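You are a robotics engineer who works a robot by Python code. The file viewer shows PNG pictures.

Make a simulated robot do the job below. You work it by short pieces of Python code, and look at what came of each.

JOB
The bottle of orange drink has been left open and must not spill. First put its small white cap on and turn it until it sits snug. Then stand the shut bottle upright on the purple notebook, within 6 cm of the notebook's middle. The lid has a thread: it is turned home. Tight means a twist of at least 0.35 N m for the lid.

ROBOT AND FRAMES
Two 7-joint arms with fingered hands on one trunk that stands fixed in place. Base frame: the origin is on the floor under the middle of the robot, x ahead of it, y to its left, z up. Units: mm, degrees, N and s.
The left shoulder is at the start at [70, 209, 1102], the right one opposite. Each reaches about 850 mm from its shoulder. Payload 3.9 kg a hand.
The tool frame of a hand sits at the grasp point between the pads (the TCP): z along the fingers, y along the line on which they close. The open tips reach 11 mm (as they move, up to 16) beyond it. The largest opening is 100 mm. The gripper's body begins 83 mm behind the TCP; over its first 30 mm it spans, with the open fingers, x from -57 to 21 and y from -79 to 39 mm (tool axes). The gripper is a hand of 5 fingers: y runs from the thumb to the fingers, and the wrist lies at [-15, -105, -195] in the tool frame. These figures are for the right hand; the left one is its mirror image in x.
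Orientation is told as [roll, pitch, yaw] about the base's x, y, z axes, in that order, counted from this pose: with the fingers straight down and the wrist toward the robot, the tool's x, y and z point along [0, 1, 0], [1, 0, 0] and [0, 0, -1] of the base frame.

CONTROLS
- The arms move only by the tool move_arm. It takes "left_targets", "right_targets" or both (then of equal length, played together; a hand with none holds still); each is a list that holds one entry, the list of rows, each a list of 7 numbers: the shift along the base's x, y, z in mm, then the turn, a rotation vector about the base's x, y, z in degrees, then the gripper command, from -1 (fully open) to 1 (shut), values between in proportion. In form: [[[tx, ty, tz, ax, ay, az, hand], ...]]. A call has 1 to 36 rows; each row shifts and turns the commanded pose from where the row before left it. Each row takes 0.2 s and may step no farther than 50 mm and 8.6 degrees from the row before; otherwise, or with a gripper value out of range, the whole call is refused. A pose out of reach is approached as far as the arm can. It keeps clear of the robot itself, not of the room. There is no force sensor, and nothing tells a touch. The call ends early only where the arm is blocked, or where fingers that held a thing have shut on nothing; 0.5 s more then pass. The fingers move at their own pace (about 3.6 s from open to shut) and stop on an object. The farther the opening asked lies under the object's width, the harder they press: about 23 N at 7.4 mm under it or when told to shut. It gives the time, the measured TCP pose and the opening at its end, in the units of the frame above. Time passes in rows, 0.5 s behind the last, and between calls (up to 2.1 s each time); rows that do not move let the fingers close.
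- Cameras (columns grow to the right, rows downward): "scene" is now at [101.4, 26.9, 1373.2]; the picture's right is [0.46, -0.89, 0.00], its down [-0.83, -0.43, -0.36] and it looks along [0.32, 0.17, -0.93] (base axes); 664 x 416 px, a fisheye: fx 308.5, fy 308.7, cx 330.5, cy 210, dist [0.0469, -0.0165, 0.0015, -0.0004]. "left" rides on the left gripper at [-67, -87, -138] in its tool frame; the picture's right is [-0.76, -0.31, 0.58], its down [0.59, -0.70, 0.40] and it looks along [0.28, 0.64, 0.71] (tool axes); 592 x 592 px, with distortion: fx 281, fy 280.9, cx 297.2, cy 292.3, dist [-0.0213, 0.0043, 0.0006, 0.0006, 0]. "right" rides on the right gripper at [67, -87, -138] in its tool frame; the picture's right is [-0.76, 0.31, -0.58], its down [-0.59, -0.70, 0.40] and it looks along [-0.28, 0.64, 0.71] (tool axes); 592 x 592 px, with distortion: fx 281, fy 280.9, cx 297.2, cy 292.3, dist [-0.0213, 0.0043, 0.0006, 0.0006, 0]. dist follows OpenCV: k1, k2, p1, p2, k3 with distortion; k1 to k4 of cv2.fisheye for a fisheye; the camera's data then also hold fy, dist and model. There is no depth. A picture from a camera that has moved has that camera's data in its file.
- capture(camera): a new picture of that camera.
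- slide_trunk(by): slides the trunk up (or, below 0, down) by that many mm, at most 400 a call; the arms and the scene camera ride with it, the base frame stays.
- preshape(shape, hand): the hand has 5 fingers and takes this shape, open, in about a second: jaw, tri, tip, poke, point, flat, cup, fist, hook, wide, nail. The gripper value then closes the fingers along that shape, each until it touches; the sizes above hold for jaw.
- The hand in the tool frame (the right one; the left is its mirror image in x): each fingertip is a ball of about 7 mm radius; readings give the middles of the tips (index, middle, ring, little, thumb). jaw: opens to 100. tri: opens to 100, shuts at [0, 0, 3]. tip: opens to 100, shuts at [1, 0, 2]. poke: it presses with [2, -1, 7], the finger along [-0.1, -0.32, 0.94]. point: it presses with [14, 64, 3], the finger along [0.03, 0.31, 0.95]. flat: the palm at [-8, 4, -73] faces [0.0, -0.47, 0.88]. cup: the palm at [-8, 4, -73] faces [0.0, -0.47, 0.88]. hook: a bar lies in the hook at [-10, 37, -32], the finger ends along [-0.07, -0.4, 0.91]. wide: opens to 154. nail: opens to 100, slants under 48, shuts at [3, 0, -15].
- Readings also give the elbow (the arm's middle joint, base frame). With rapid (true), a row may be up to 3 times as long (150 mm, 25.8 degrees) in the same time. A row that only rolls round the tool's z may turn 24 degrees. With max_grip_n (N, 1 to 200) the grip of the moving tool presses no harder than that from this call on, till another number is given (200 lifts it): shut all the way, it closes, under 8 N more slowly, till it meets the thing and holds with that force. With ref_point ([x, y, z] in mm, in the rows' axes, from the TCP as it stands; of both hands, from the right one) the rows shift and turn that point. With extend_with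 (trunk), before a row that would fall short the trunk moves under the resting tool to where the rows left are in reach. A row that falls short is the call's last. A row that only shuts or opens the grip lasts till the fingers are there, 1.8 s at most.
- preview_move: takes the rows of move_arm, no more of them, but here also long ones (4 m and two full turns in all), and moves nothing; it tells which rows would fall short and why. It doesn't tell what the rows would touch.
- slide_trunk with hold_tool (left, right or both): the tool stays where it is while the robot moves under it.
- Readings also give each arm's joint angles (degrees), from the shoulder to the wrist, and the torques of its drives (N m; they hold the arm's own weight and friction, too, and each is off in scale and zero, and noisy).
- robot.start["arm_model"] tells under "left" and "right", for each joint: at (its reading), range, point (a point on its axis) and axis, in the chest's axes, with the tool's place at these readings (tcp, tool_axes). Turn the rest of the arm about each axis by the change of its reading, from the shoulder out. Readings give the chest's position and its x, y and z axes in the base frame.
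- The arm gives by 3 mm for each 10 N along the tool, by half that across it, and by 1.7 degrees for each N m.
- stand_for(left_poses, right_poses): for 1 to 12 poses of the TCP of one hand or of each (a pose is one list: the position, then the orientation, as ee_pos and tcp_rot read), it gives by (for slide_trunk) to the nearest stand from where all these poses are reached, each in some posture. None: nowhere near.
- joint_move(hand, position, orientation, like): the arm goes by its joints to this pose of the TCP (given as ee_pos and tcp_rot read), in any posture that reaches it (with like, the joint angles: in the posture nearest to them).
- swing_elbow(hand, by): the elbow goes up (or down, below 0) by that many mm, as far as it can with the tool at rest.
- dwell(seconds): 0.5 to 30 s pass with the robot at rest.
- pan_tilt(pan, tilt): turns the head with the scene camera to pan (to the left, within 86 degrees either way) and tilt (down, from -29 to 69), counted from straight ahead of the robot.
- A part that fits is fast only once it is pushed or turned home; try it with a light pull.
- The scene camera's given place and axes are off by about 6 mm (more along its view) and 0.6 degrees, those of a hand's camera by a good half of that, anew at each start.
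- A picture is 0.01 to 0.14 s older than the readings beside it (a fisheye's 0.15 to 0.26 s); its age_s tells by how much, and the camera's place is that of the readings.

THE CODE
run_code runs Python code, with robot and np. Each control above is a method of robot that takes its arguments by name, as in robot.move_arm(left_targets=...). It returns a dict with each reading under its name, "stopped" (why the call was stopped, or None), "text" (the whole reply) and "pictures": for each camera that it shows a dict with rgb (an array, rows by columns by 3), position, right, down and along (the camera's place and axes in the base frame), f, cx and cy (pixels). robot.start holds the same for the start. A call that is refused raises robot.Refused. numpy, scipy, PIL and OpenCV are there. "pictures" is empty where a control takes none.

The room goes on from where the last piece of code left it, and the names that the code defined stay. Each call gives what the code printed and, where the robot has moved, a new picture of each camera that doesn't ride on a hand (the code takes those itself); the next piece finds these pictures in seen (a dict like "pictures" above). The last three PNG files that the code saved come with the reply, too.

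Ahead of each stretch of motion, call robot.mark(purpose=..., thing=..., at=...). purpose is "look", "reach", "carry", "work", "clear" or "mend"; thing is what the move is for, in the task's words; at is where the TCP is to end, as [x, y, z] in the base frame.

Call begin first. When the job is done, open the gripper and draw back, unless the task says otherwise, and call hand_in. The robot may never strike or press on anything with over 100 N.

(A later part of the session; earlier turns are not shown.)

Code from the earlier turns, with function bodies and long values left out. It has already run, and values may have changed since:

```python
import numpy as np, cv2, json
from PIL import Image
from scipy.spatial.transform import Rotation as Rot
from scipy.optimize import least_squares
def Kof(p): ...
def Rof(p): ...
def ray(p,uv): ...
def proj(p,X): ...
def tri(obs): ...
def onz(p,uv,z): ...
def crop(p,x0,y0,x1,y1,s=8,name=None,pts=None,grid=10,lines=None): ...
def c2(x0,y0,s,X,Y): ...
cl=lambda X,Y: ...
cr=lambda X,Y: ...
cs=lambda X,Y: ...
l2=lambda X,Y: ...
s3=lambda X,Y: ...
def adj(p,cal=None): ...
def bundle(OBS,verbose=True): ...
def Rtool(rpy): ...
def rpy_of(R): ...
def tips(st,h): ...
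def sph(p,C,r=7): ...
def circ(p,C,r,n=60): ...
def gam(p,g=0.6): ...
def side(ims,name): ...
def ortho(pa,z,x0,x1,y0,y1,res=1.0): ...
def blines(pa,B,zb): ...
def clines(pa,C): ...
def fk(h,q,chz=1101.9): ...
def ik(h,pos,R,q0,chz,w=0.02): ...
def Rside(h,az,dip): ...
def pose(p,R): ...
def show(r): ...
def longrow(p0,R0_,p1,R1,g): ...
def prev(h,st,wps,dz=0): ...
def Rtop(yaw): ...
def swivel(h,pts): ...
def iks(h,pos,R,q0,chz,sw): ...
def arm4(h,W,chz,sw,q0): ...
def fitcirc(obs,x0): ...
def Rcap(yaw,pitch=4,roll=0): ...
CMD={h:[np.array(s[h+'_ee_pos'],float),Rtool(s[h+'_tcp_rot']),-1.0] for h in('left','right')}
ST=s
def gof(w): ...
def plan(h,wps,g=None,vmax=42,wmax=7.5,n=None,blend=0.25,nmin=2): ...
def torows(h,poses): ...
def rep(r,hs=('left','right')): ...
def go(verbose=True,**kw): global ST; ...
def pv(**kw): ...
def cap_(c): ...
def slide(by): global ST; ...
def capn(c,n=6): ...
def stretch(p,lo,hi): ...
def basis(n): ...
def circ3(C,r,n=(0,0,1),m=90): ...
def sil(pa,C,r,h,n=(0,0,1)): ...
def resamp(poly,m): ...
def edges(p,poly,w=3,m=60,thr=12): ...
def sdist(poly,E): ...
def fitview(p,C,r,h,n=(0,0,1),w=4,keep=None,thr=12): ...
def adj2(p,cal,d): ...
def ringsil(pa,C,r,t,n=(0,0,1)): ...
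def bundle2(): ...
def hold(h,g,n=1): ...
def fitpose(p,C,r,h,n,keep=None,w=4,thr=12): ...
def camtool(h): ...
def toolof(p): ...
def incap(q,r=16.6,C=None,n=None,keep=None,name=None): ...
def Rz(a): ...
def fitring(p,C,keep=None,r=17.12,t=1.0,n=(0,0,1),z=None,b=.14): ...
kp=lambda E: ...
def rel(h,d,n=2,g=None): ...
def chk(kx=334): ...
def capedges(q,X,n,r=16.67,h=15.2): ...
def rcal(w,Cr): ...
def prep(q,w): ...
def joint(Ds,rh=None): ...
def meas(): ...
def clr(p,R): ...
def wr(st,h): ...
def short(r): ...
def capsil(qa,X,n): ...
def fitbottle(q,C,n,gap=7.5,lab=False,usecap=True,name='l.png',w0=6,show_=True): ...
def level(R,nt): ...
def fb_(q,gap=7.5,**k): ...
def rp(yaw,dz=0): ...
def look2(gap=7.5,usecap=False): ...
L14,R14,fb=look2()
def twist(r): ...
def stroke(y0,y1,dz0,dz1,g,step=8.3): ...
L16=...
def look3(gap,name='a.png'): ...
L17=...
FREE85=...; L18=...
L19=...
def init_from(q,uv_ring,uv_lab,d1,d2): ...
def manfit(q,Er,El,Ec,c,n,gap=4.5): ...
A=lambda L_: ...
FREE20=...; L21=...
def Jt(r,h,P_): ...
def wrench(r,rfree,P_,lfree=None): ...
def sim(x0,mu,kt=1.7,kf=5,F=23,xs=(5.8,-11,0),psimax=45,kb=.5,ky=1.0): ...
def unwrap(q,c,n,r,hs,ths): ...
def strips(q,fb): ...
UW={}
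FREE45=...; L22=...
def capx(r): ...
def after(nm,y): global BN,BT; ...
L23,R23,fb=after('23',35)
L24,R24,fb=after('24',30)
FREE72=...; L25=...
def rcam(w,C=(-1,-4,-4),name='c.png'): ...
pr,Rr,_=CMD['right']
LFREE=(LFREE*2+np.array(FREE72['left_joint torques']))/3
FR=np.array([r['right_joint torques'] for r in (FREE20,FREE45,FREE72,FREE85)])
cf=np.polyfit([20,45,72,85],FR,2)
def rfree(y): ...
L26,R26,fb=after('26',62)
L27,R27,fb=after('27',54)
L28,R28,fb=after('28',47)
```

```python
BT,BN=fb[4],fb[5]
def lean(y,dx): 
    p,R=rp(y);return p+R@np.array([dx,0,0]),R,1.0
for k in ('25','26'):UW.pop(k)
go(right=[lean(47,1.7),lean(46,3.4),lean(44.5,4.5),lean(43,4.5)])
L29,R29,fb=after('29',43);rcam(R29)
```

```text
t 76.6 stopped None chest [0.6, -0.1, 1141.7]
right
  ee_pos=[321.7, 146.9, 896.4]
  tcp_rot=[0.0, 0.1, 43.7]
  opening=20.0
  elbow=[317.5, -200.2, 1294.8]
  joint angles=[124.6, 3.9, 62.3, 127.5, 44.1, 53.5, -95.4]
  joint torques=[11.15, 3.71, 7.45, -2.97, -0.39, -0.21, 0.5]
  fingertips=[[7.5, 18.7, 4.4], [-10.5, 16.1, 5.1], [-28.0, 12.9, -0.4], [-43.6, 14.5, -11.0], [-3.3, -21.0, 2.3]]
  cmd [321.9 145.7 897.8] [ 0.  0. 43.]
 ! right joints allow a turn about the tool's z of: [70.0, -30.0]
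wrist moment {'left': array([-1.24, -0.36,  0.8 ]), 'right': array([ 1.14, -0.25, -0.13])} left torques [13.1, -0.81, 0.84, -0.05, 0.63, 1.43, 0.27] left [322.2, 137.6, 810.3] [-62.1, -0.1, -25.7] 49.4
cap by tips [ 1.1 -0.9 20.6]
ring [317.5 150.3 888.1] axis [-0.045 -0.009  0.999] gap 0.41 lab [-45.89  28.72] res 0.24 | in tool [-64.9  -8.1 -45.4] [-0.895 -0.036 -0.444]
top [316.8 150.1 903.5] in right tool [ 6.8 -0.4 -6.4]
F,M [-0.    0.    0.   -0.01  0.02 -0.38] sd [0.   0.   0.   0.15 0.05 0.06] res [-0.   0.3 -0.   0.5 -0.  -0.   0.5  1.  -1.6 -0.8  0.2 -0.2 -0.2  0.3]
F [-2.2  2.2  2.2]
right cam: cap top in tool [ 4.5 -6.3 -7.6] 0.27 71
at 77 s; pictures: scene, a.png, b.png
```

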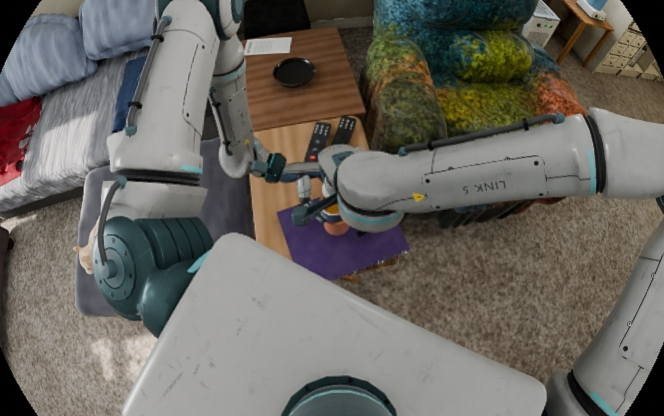

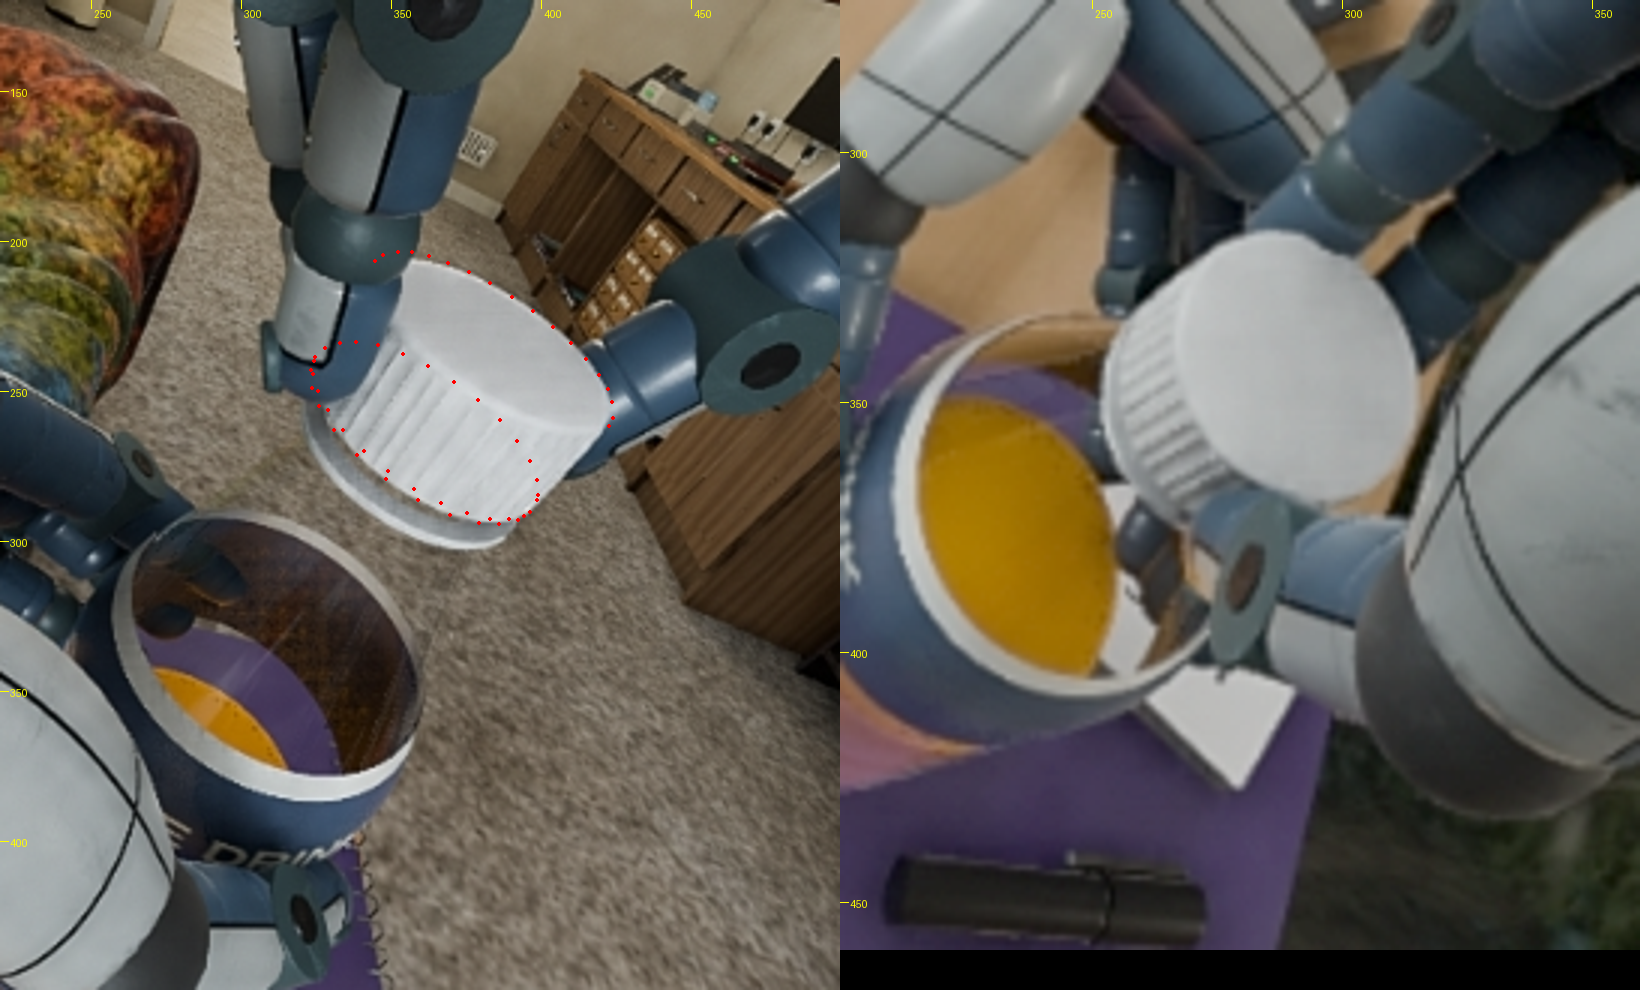

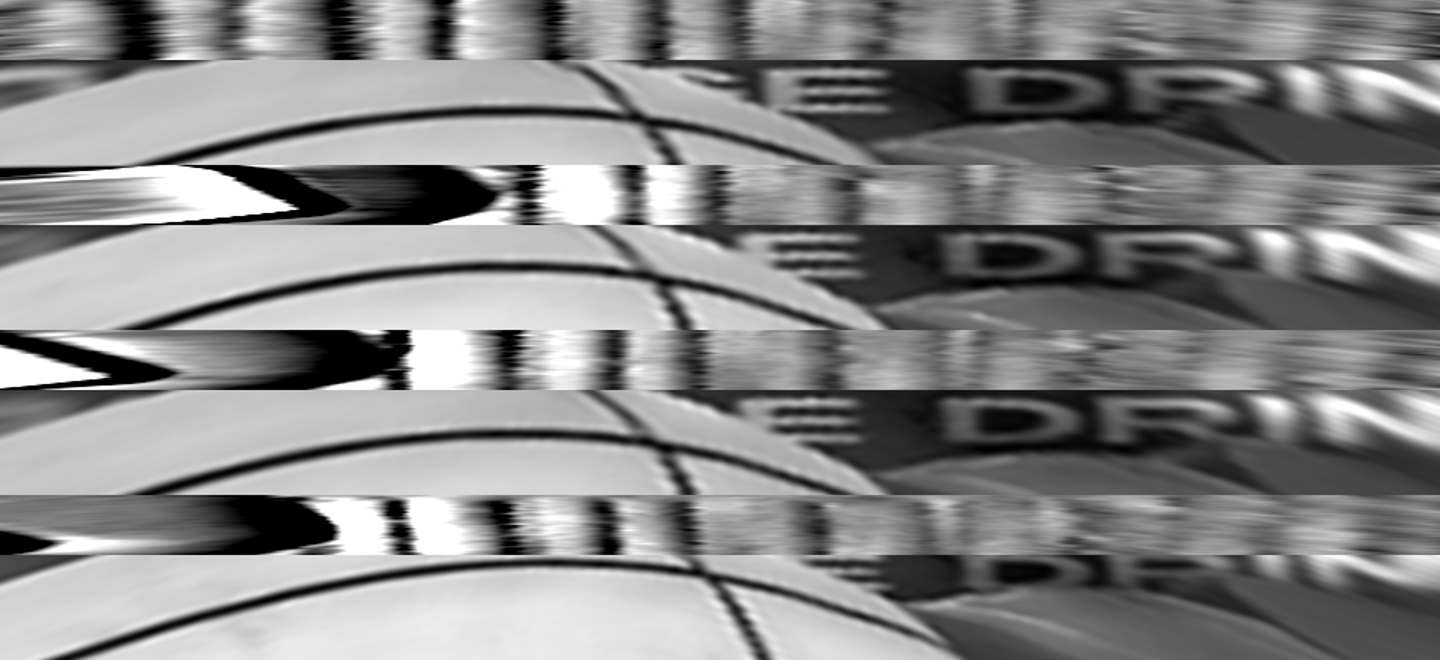

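```python
def bgrot(q0,q1):
    g0=cv2.cvtColor(q0['rgb'],cv2.COLOR_RGB2GRAY);g1=cv2.cvtColor(q1['rgb'],cv2.COLOR_RGB2GRAY)
    def nz(g):
        f=np.log(g.astype(np.float32)+10);f=cv2.GaussianBlur(f,(0,0),.8)-cv2.GaussianBlur(f,(0,0),6);return np.clip(128+f*200,0,255).astype(np.uint8)
    a,b=nz(g0),nz(g1);m=np.zeros_like(a);m[10:215,10:215]=255;m[330:580,450:582]=255;m[230:330,530:582]=255;m[490:580,380:450]=255;m[500:585,60:380]=255
    p0=cv2.goodFeaturesToTrack(a,600,.01,6,mask=m);p1,st,_=cv2.calcOpticalFlowPyrLK(a,b,p0,None,winSize=(21,21),maxLevel=2)
    k=st.ravel()==1;p0=p0[k,0];p1=p1[k,0];qa=adj(q0)
    d0=np.array([ray(qa,u)[1] for u in p0]);d1=np.array([ray(qa,u)[1] for u in p1]);zc=qa['position'][2]
    dist=np.minimum(zc/np.maximum(-d0[:,2],.25),3500);ch=(p0[:,0]<215)&(p0[:,1]>70);dist[ch]=np.minimum(dist[ch],800);nb=(p0[:,1]>495)&(p0[:,0]<378);dist[nb]=(zc-667)/-d0[nb,2]
    def f(x):
        v=d0*dist[:,None]-x[3:];v/=np.linalg.norm(v,axis=1)[:,None];return ((Rot.from_rotvec(np.radians(x[:3])).apply(d1)-v)*281).ravel()
    so=least_squares(f,np.zeros(6),loss='cauchy',f_scale=.15);return so.x.round(2),'T',round(so.x[2]/1.7,3),np.median(abs(so.fun)).round(2),len(p0)
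for nm,a,b in (('14-18',L14,L18),('18-19',L18,L19),('18-21',L18,L21),('22-23',L22,L23),('22-24',L22,L24),('22-25',L22,L25),('25-26',L25,L26),('25-27',L25,L27),('25-28',L25,L28),('25-29',L25,L29)): print(nm,*bgrot(a,b))
c,n=init_from(L29,(356,274),(309,340),121,137);fb=fitbottle(L29,c,(-0.04,0.05,1),4.6,name='a.png',w0=4);BT,BN=fb[4],fb[5];UW['29']=strips(L29,fb);rcam(R29)
Image.fromarray(np.concatenate([UW[k][0] for k in list(UW)[4:]])).resize((1440,165*(len(UW)-4))).save('b.png')
```

```text
14-18 [ 0.03  0.02 -0.02  0.49 -0.29  0.08] T -0.01 0.02 598
18-19 [ 0.43 -0.05 -0.54  0.86 -0.65  0.26] T -0.319 0.04 600
18-21 [ 0.11 -0.37  0.02 -0.82  0.14 -0.04] T 0.012 0.02 600
22-23 [ 0.17 -0.03 -0.21  0.17 -0.5  -0.07] T -0.122 0.02 600
22-24 [ 0.26  0.02 -0.37  0.38 -0.65 -0.1 ] T -0.22 0.03 599
22-25 [-0.02 -0.01 -0.01 -0.12  0.09 -0.05] T -0.003 0.01 600
25-26 [-0.02  0.17 -0.17  0.63 -0.02  0.05] T -0.1 0.03 600
25-27 [ 0.04  0.26 -0.43  1.15  0.03  0.16] T -0.252 0.04 600
25-28 [ 0.06  0.23 -0.66  1.71 -0.16 -0.02] T -0.386 0.04 600
25-29 [-0.35 -0.33 -0.42 -0.14  0.54 -0.42] T -0.25 0.03 600
39.791275208724706
ring [318.  147.3 882.5] axis [-0.045  0.058  0.997] gap 4.64 lab [-45.89  28.72] res 0.1 | in tool [-61.1  -6.4 -40.6] [-0.866 -0.065 -0.497]
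right cam: cap top in tool [ 2.4 -1.7 -2.6] 0.21 74
at 77 s; pictures: a.png, b.png
```

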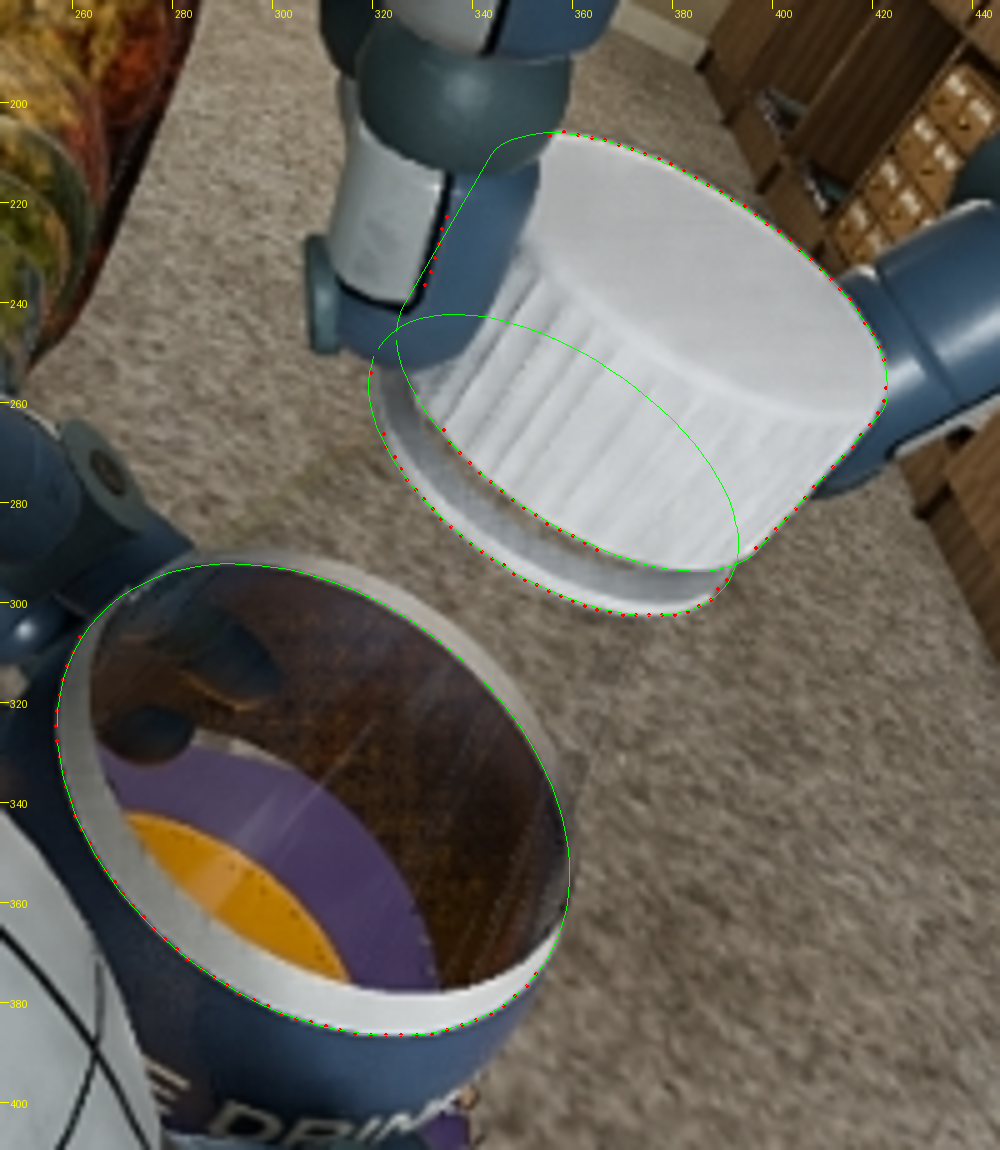

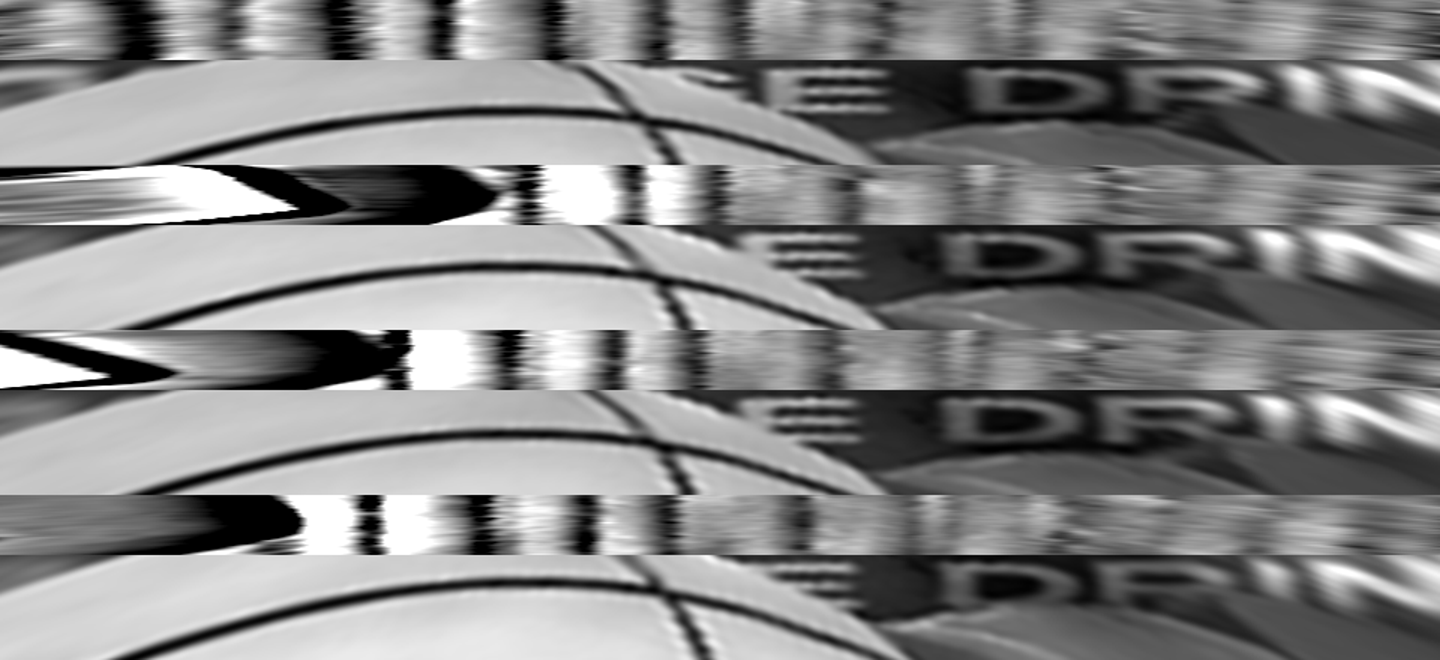

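```python
print(bgrot(L14,L16),bgrot(L14,L17))
OFF=np.array([-0.7,-3.0,-4.8])
robot.mark(purpose='work',thing='small white cap',at=[float(v) for v in rp(72)[0]])
g=gof(52)
pl=hold('right',g,1)+plan('right',[rp(72)],g=g,n=6)
if pv(right=pl):
    go(right=pl);twist(ST);BT,BN=np.array([-62.5,-4,-39.3]),np.array([-0.877,-0.03,-0.48]);L30,R30,fb=look3(4.6);BT,BN=fb[4],fb[5];UW['30']=strips(L30,fb);rcam(R30);print(bgrot(L25,L30))
    Image.fromarray(np.concatenate([UW[k][0] for k in list(UW)[4:]])).resize((1440,165*(len(UW)-4))).save('b.png')
```

```text
(array([-0.  , -0.18, -0.06, -0.54,  0.08,  0.04]), 'T', np.float64(-0.033), np.float64(0.02), 598) (array([-0.04, -0.08, -0.07, -0.17,  0.32,  0.15]), 'T', np.float64(-0.038), np.float64(0.02), 598)
every row is in reach
t 79.1 stopped None chest [0.6, -0.2, 1141.7]
right
  ee_pos=[322.1, 145.0, 898.7]
  tcp_rot=[0.1, -0.3, 72.0]
  opening=54.7
  elbow=[316.0, -229.6, 1297.0]
  joint angles=[126.1, 9.0, 56.7, 125.0, 59.2, 25.7, -123.1]
  joint torques=[10.93, 3.74, 6.26, -2.7, -0.29, -0.26, 0.11]
  fingertips=[[5.8, 32.1, 4.6], [-10.9, 33.8, 3.5], [-28.2, 33.6, 1.2], [-42.7, 35.1, -12.9], [0.3, -33.4, 3.1]]
  cmd [321.9 143.2 897.8] [ 0.  0. 72.]
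 ! right joints allow a turn about the tool's z of: [100.0, 0.0]
wrist moment {'left': array([-1.6 , -0.4 ,  0.03]), 'right': array([ 0.95, -0.44, -0.23])} left torques [13.89, -1.97, 0.22, 0.56, -0.18, 1.24, 0.06] left [322.5, 137.4, 810.2] [-61.9, 0.3, -24.9] 49.7
ring [320.  143.4 884. ] axis [-0.018  0.016  1.   ] gap 4.58 lab [-45.89  28.72] res 0.1 | in tool [-62.5  -4.1 -39. ] [-0.878 -0.028 -0.477]
top [319.6 143.7 903.5] in right tool [ 2.2 -1.8 -4.5]
right cam: cap top in tool [-0.8 -2.2 -1.7] 0.19 87
(array([-0.12, -0.06,  0.28, -0.2 , -0.31, -0.12]), 'T', np.float64(0.164), np.float64(0.03), 600)
at 79 s; pictures: scene, a.png, b.png
```

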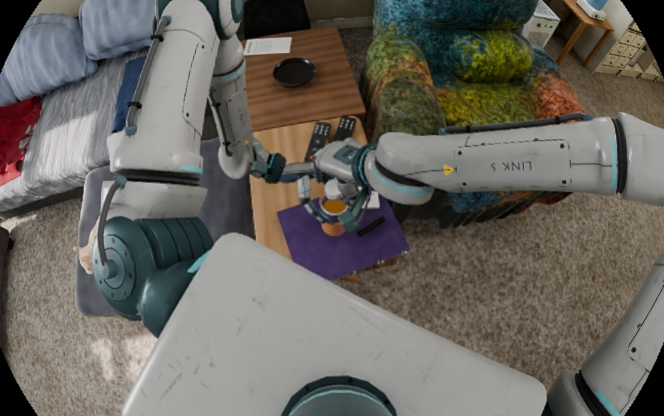

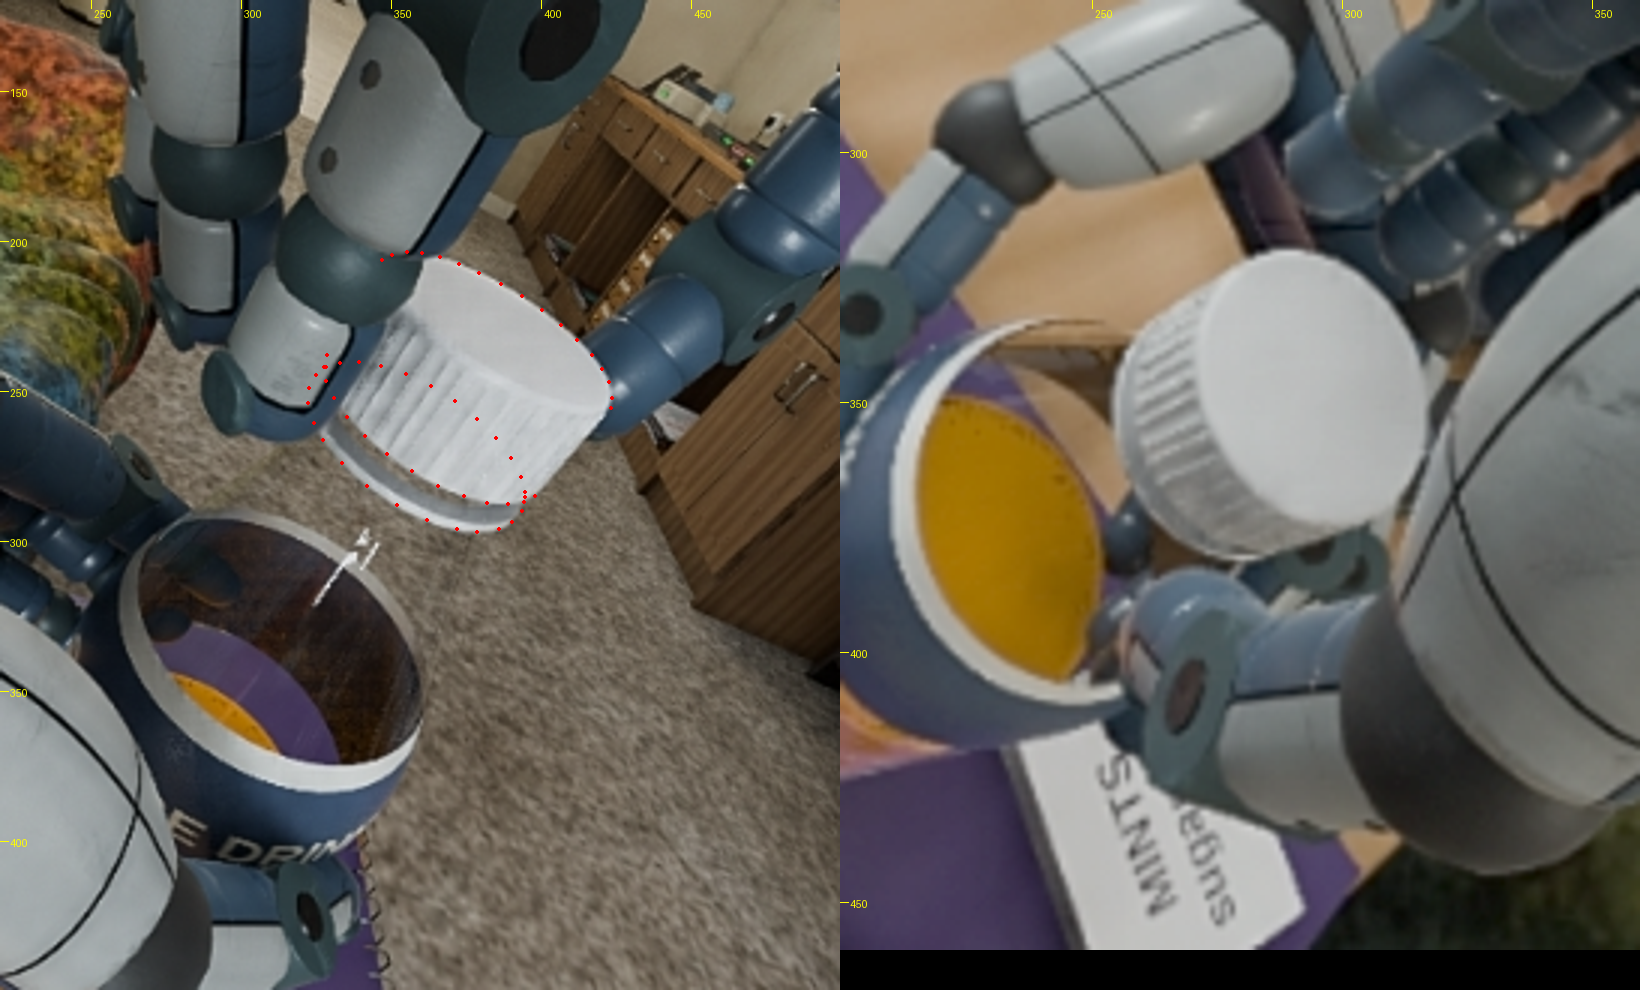

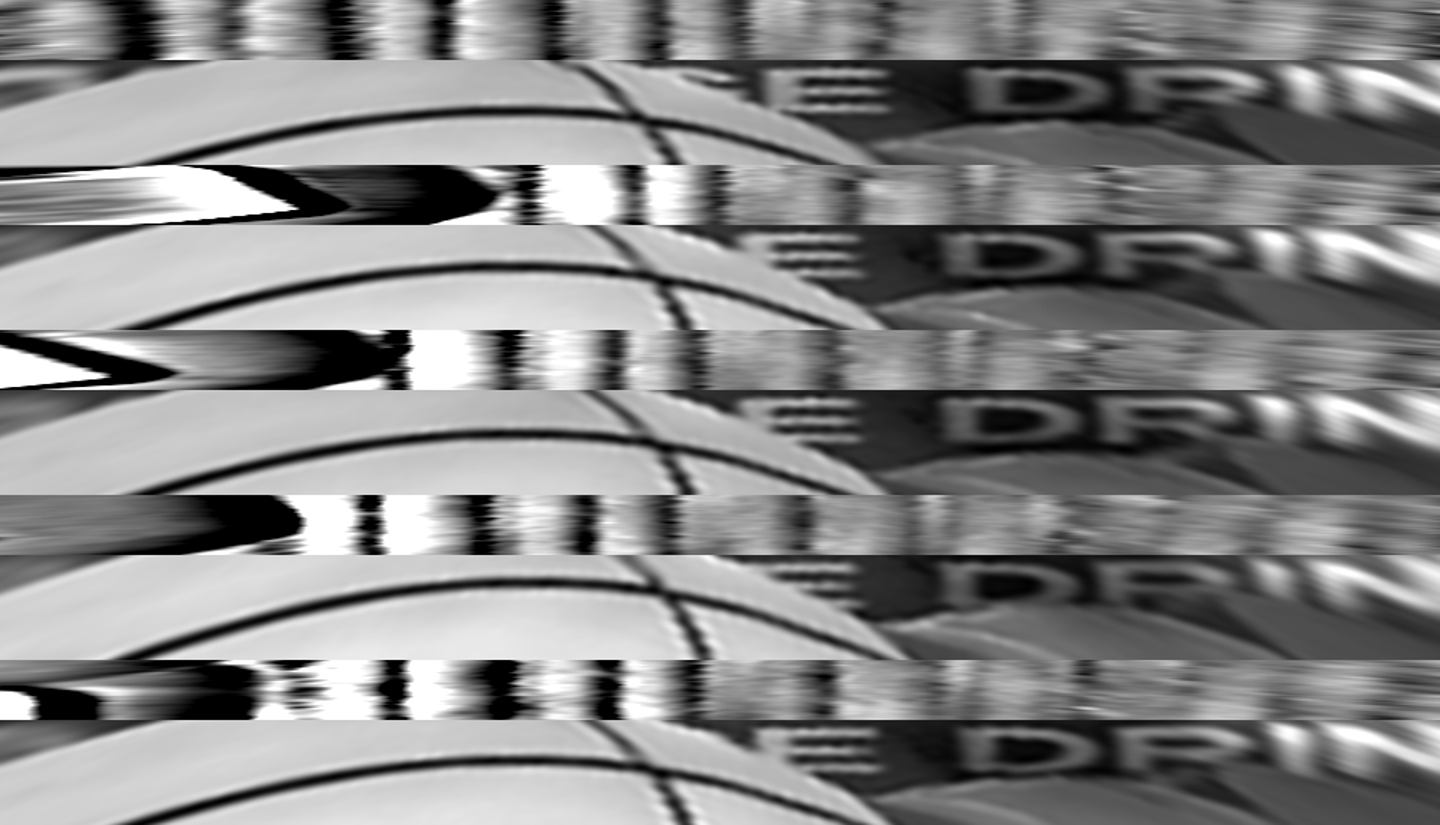

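```python
pr,Rr,_=CMD['right'];AX=pr+Rr@np.array([0.7,-1.85,-4.25]);OFF=np.array([-0.4,-2.6,-4.8])
for k in ('27','28','29'):UW.pop(k)
go(right=[(*rp(72),gof(52))]+[(*rp(72),1.0)]*2+[(*rp(y),1.0) for y in (69,65,61,58)])
L31,R31,fb=after('31',58);rcam(R31);print(bgrot(L30,L31))
```

```text
t 82.2 stopped None chest [0.6, 0.0, 1141.7]
right
  ee_pos=[321.4, 145.3, 898.4]
  tcp_rot=[0.1, -0.1, 58.4]
  opening=19.8
  elbow=[319.1, -225.7, 1294.8]
  joint angles=[124.1, 8.1, 60.0, 127.3, 47.5, 40.3, -107.4]
  joint torques=[11.17, 3.74, 4.91, -3.27, -0.38, 0.43, 0.15]
  fingertips=[[6.7, 16.9, 4.2], [-11.9, 19.2, 4.1], [-29.1, 11.9, 1.4], [-43.5, 13.0, -11.5], [-5.6, -22.0, 1.6]]
  cmd [321.7 144.1 897.2] [ 0.  0. 58.]
 ! right joints allow a turn about the tool's z of: [90.0, -20.0]
wrist moment {'left': array([-1.81, -0.36, -0.16]), 'right': array([ 0.45, -0.81, -0.53])} left torques [13.05, -1.96, -0.11, 0.46, -0.4, 1.28, 0.05] left [322.6, 137.3, 810.1] [-62.0, 0.4, -25.2] 49.7
cap by tips [-4.9 -0.8 21.2]
ring [322.  142.2 883.5] axis [0.006 0.008 1.   ] gap 4.61 lab [-45.89  28.72] res 0.1 | in tool [-63.1  -2.4 -39.1] [-0.878 -0.008 -0.478]
top [322.1 142.4 903.1] in right tool [-3.4 -1.  -5. ]
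F,M [ 0.   -0.   -0.   -0.05 -0.03 -0.17] sd [0.   0.   0.   0.16 0.05 0.06] res [ 1.2  0.3  0.2 -0.3  0.6 -0.3 -0.5  0.7  0.5 -0.5  1.2  0.2  0.1 -0.1]
F [ 1.7 -1.1 -0.8]
right cam: cap top in tool [-4.3 -2.2 -3.7] 0.18 67
(array([ 0.09,  0.24, -0.31,  0.96, -0.14,  0.08]), 'T', np.float64(-0.185), np.float64(0.03), 600)
at 82 s; pictures: scene, a.png, b.png
```

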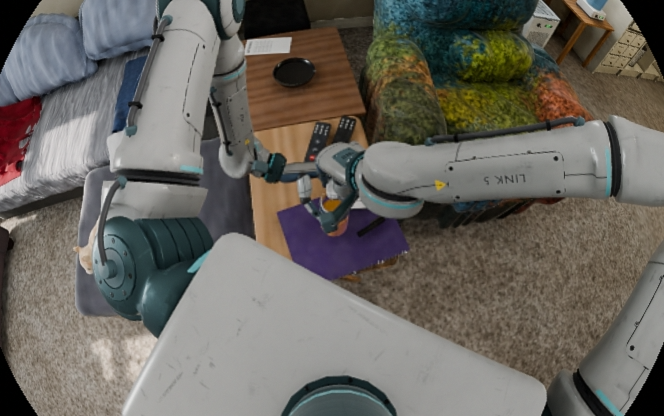

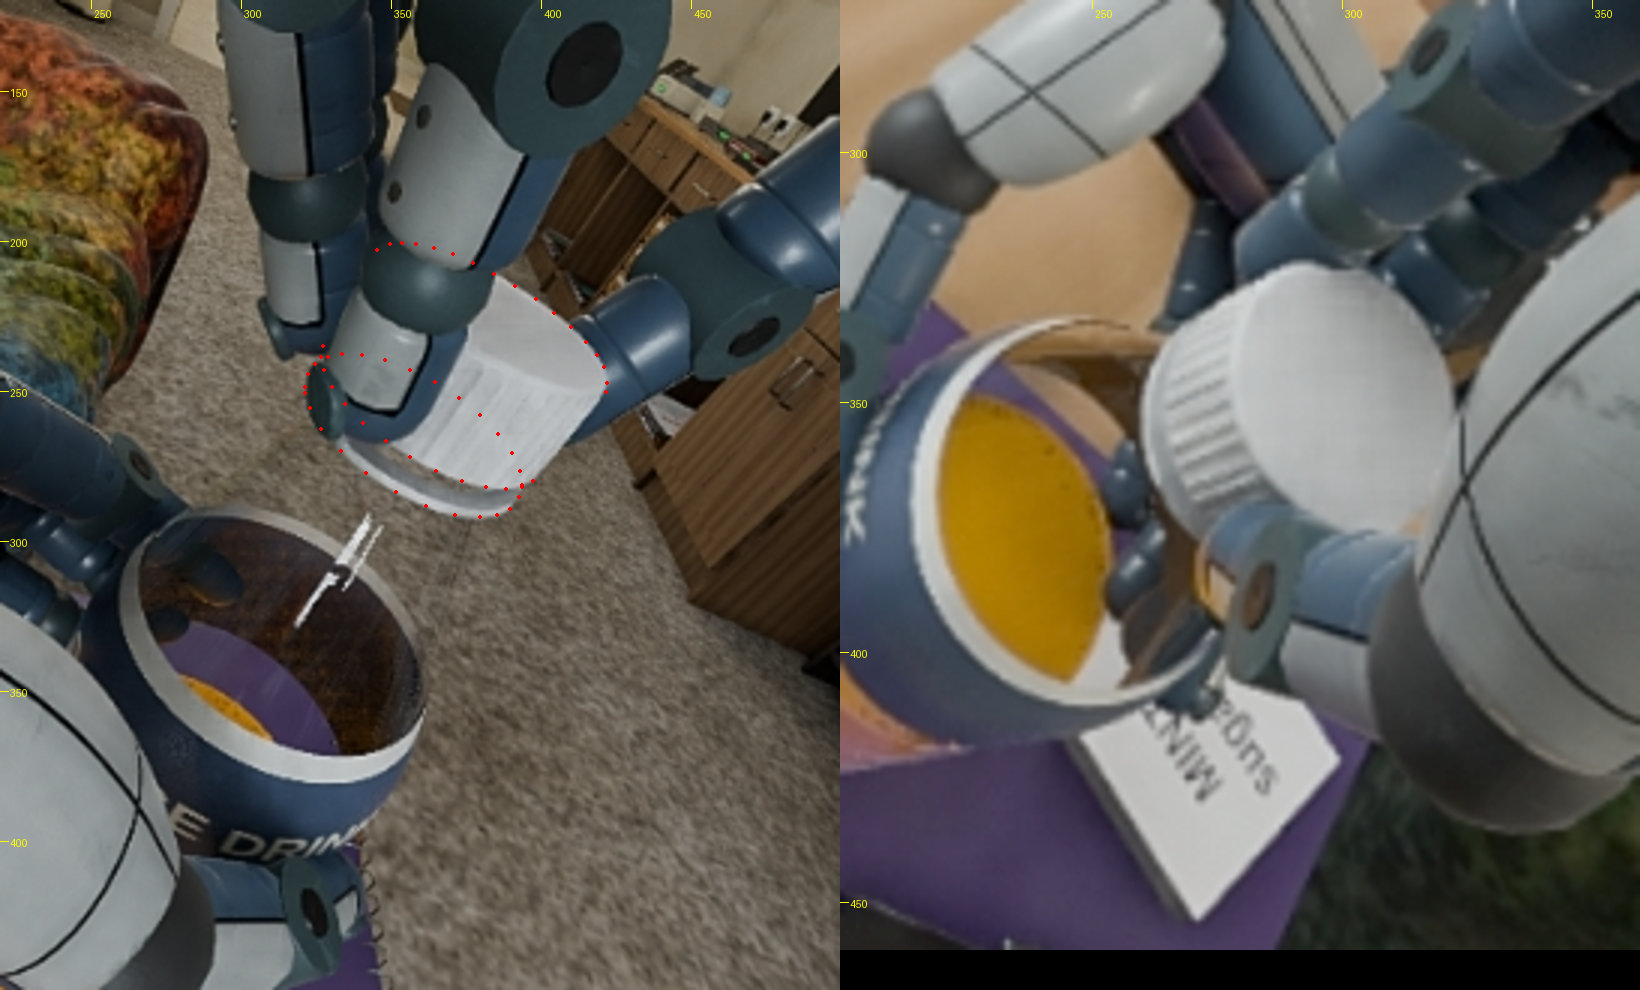

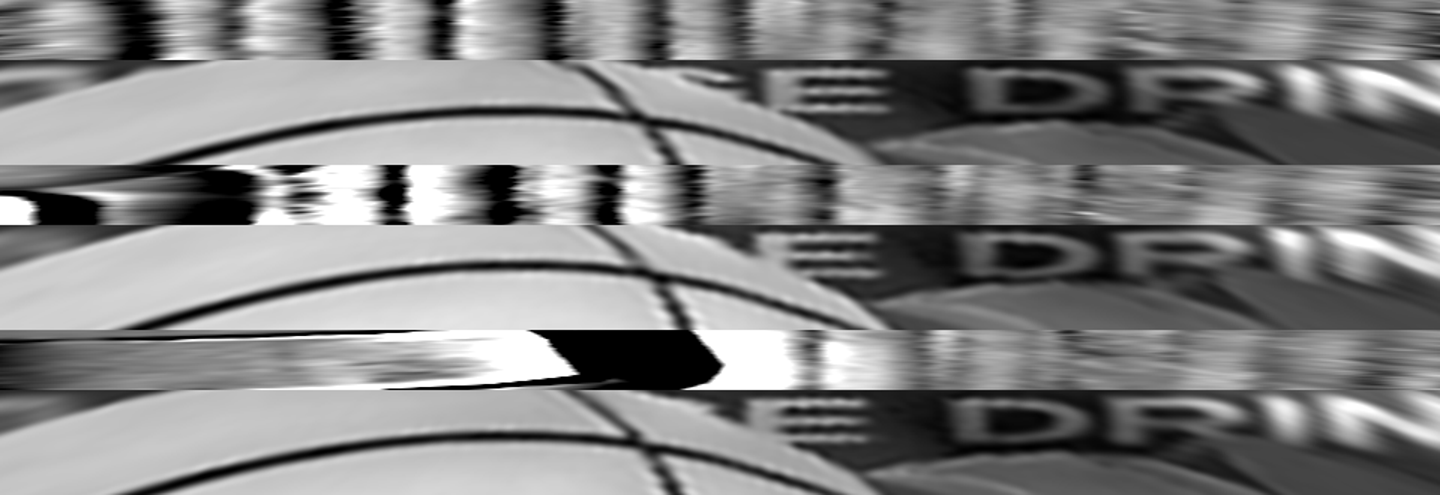

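```python
BT,BN=fb[4],fb[5]
go(right=[(*rp(y),1.0) for y in (55,52,50)])
L32,R32,fb=after('32',50);rcam(R32);print(bgrot(L30,L32))
```

```text
t 83.3 stopped None chest [0.5, -0.2, 1141.9]
right
  ee_pos=[321.4, 145.2, 898.3]
  tcp_rot=[-0.1, -0.2, 50.7]
  opening=19.5
  elbow=[319.7, -215.5, 1290.7]
  joint angles=[123.5, 6.7, 61.6, 127.9, 44.3, 48.4, -101.4]
  joint torques=[10.91, 4.05, 5.22, -3.58, -0.28, 0.78, 0.35]
  fingertips=[[8.5, 16.4, 4.4], [-10.4, 19.9, 4.3], [-29.1, 11.9, 1.4], [-43.5, 13.0, -11.5], [-5.6, -22.0, 1.6]]
  cmd [322.  143.9 897.2] [ 0.  0. 50.]
 ! right joints allow a turn about the tool's z of: [80.0, -30.0]
wrist moment {'left': array([-1.64, -0.4 ,  0.08]), 'right': array([ 0.34, -0.91, -0.81])} left torques [12.91, -1.53, -0.56, 0.44, -0.13, 1.3, 0.06] left [322.5, 137.3, 810.2] [-61.9, 0.7, -25.7] 50.1
cap by tips [-4.4 -0.6 21.4]
ring [322.4 143.  883.9] axis [-0.003  0.003  1.   ] gap 4.57 lab [-45.89  28.72] res 0.1 | in tool [-63.1  -2.7 -38.8] [-0.881 -0.015 -0.472]
top [322.3 143.1 903.5] in right tool [-2.  -0.2 -6.7]
F,M [ 0.   -0.    0.   -0.08  0.01 -0.43] sd [0.   0.   0.   0.16 0.05 0.06] res [ 1.7  0.9 -0.7 -0.1  0.6 -0.6 -0.2  0.6  0.2 -0.1  1.1  0.1 -0.1  0.2]
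F [ 1.8 -1.2  0. ]
right cam: cap top in tool [-4.1 -2.5 -3.5] 0.2 69
(array([ 0.16,  0.26, -0.75,  1.56, -0.21,  0.25]), 'T', np.float64(-0.439), np.float64(0.04), 600)
at 83 s; pictures: scene, a.png, b.png
```

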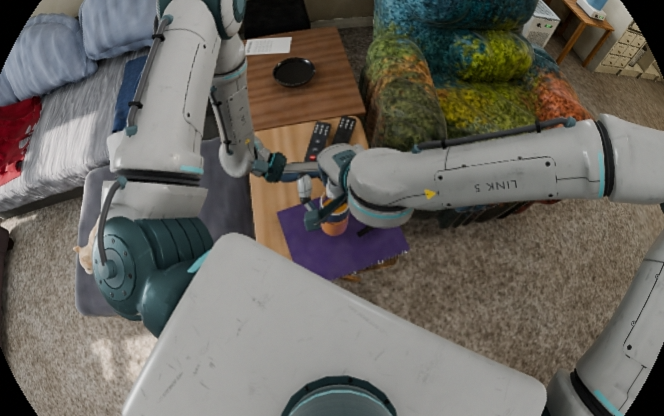

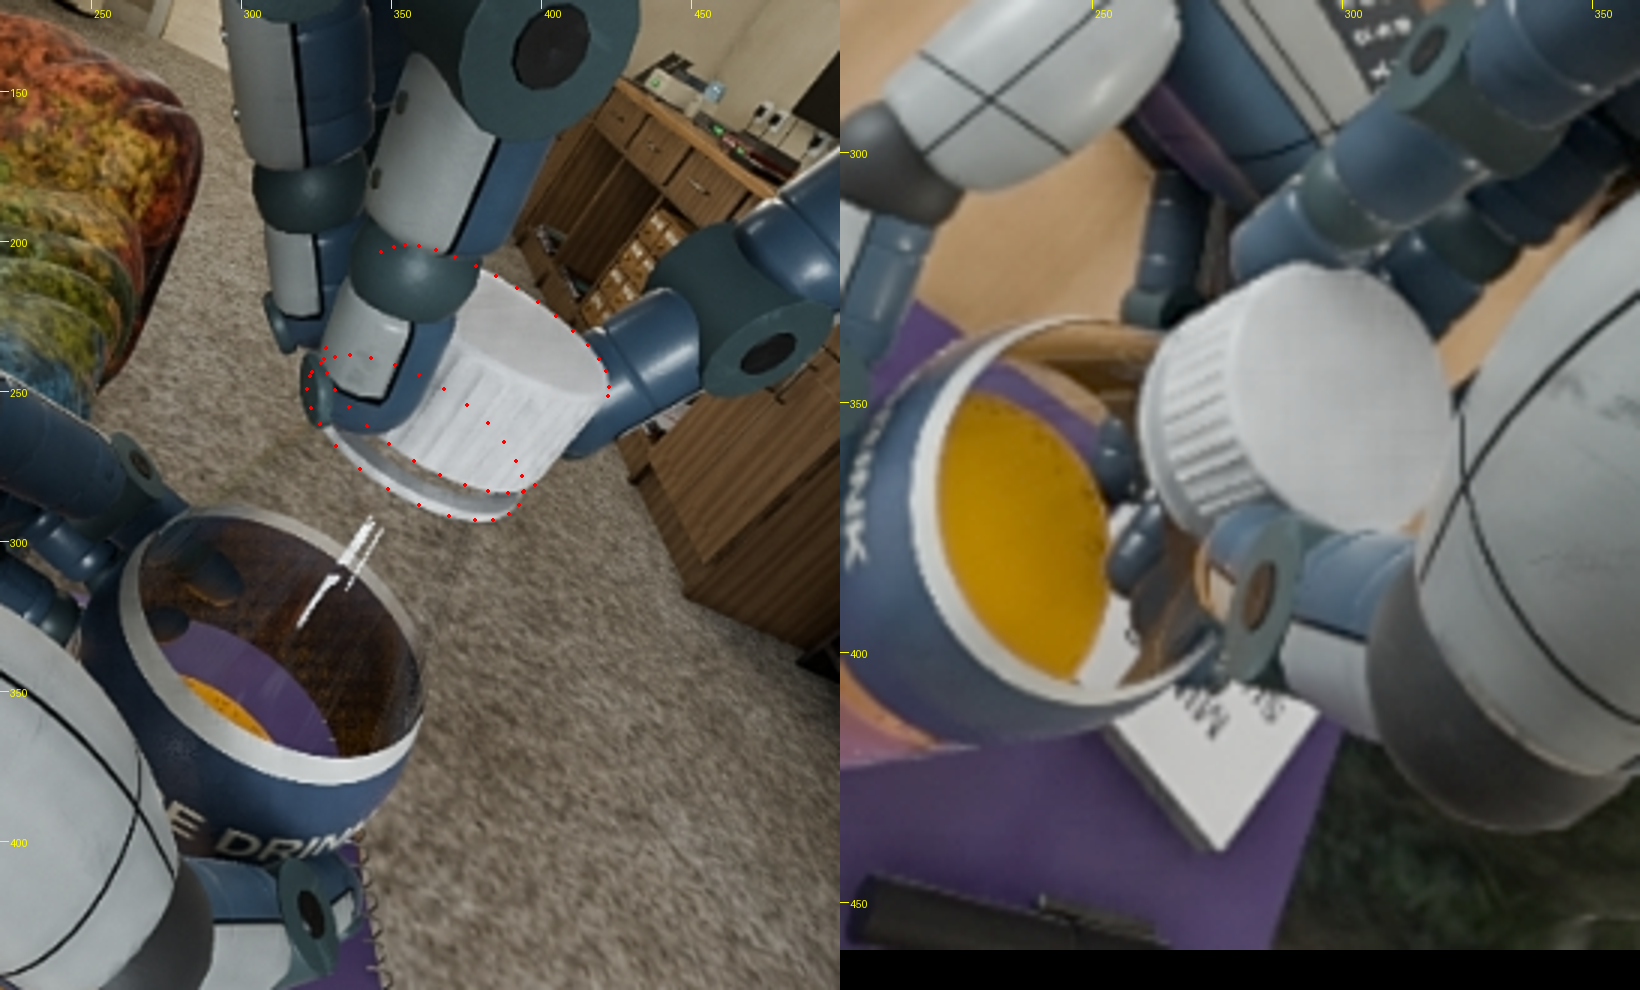

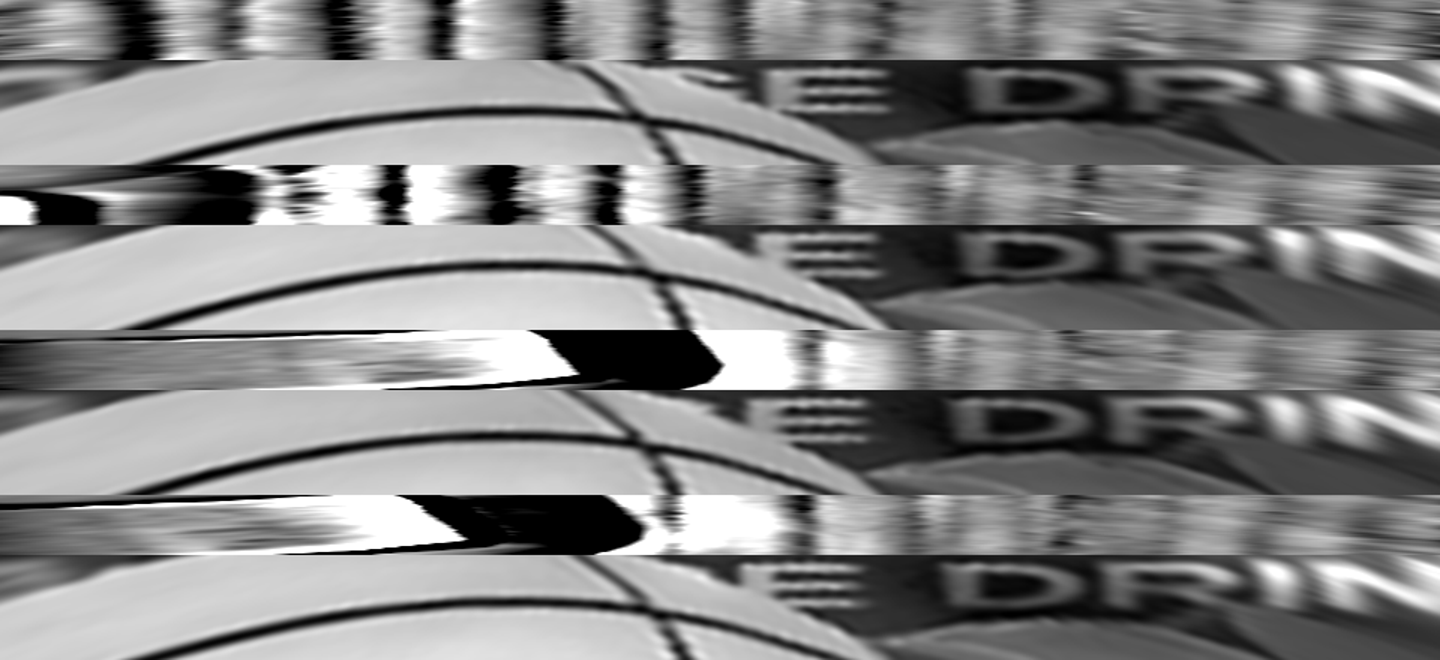

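```python
BT,BN=fb[4],fb[5]
go(right=[(*rp(y),1.0) for y in (47.5,45)])
L33,R33,fb=after('33',45);rcam(R33);print(bgrot(L30,L33))
```

```text
t 84.5 stopped stopped in row 2 (right hand): the held thing left the tool; the commanded pose is now the measured one chest [0.7, -0.3, 1141.9]
right
  ee_pos=[324.2, 145.4, 898.0]
  tcp_rot=[-0.3, -0.1, 45.0]
  opening=9.2
  elbow=[320.1, -207.8, 1291.5]
  joint angles=[124.0, 4.9, 62.4, 127.7, 43.7, 53.4, -97.2]
  joint torques=[10.9, 3.23, 5.35, -2.25, -0.1, 0.32, 0.04]
  fingertips=[[4.0, 5.4, 0.6], [-11.0, 7.1, 0.9], [-27.3, 7.2, 1.5], [-42.1, 9.0, -11.9], [11.7, 1.3, -5.3]]
  cmd [322.2 143.8 897.2] [ 0.  0. 45.]
 ! right joints allow a turn about the tool's z of: [70.0, -30.0]
 ! stopped in row 2 (right hand): the held thing left the tool; the commanded pose is now the measured one
wrist moment {'left': array([-1.69, -0.45,  0.22]), 'right': array([-0.04, -0.36, -0.26])} left torques [13.52, -0.78, -0.36, 0.08, -0.01, 1.42, 0.1] left [322.5, 136.6, 809.2] [-61.6, 0.6, -24.9] 50.8
cap by tips [ -7.  -24.5  31.9]
ring [322.  134.3 880.5] axis [0.065 0.095 0.993] gap 5.34 lab [-45.89  28.72] res 0.55 | in tool [-64.    1.3 -32.1] [-0.82   0.01  -0.572]
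top [323.3 136.2 900.7] in right tool [-5.5 -5.5 -2.9]
F,M [-0.   -0.   -0.   -0.15  0.04 -0.09] sd [0.   0.   0.   0.17 0.05 0.07] res [ 0.1  0.8 -0.9  0.5 -0.3 -0.2  0.4  0.8 -1.4 -0.2 -0.   0.1 -0.2  0.1]
F [-0.4 -1.8 -0.6]
right cam: cap top in tool [-0.2 -3.3 -6.8] 0.74 28
(array([ 0.38,  0.06, -0.13,  0.12, -0.96,  0.12]), 'T', np.float64(-0.075), np.float64(0.04), 600)
at 84 s; pictures: scene, a.png, b.png
```

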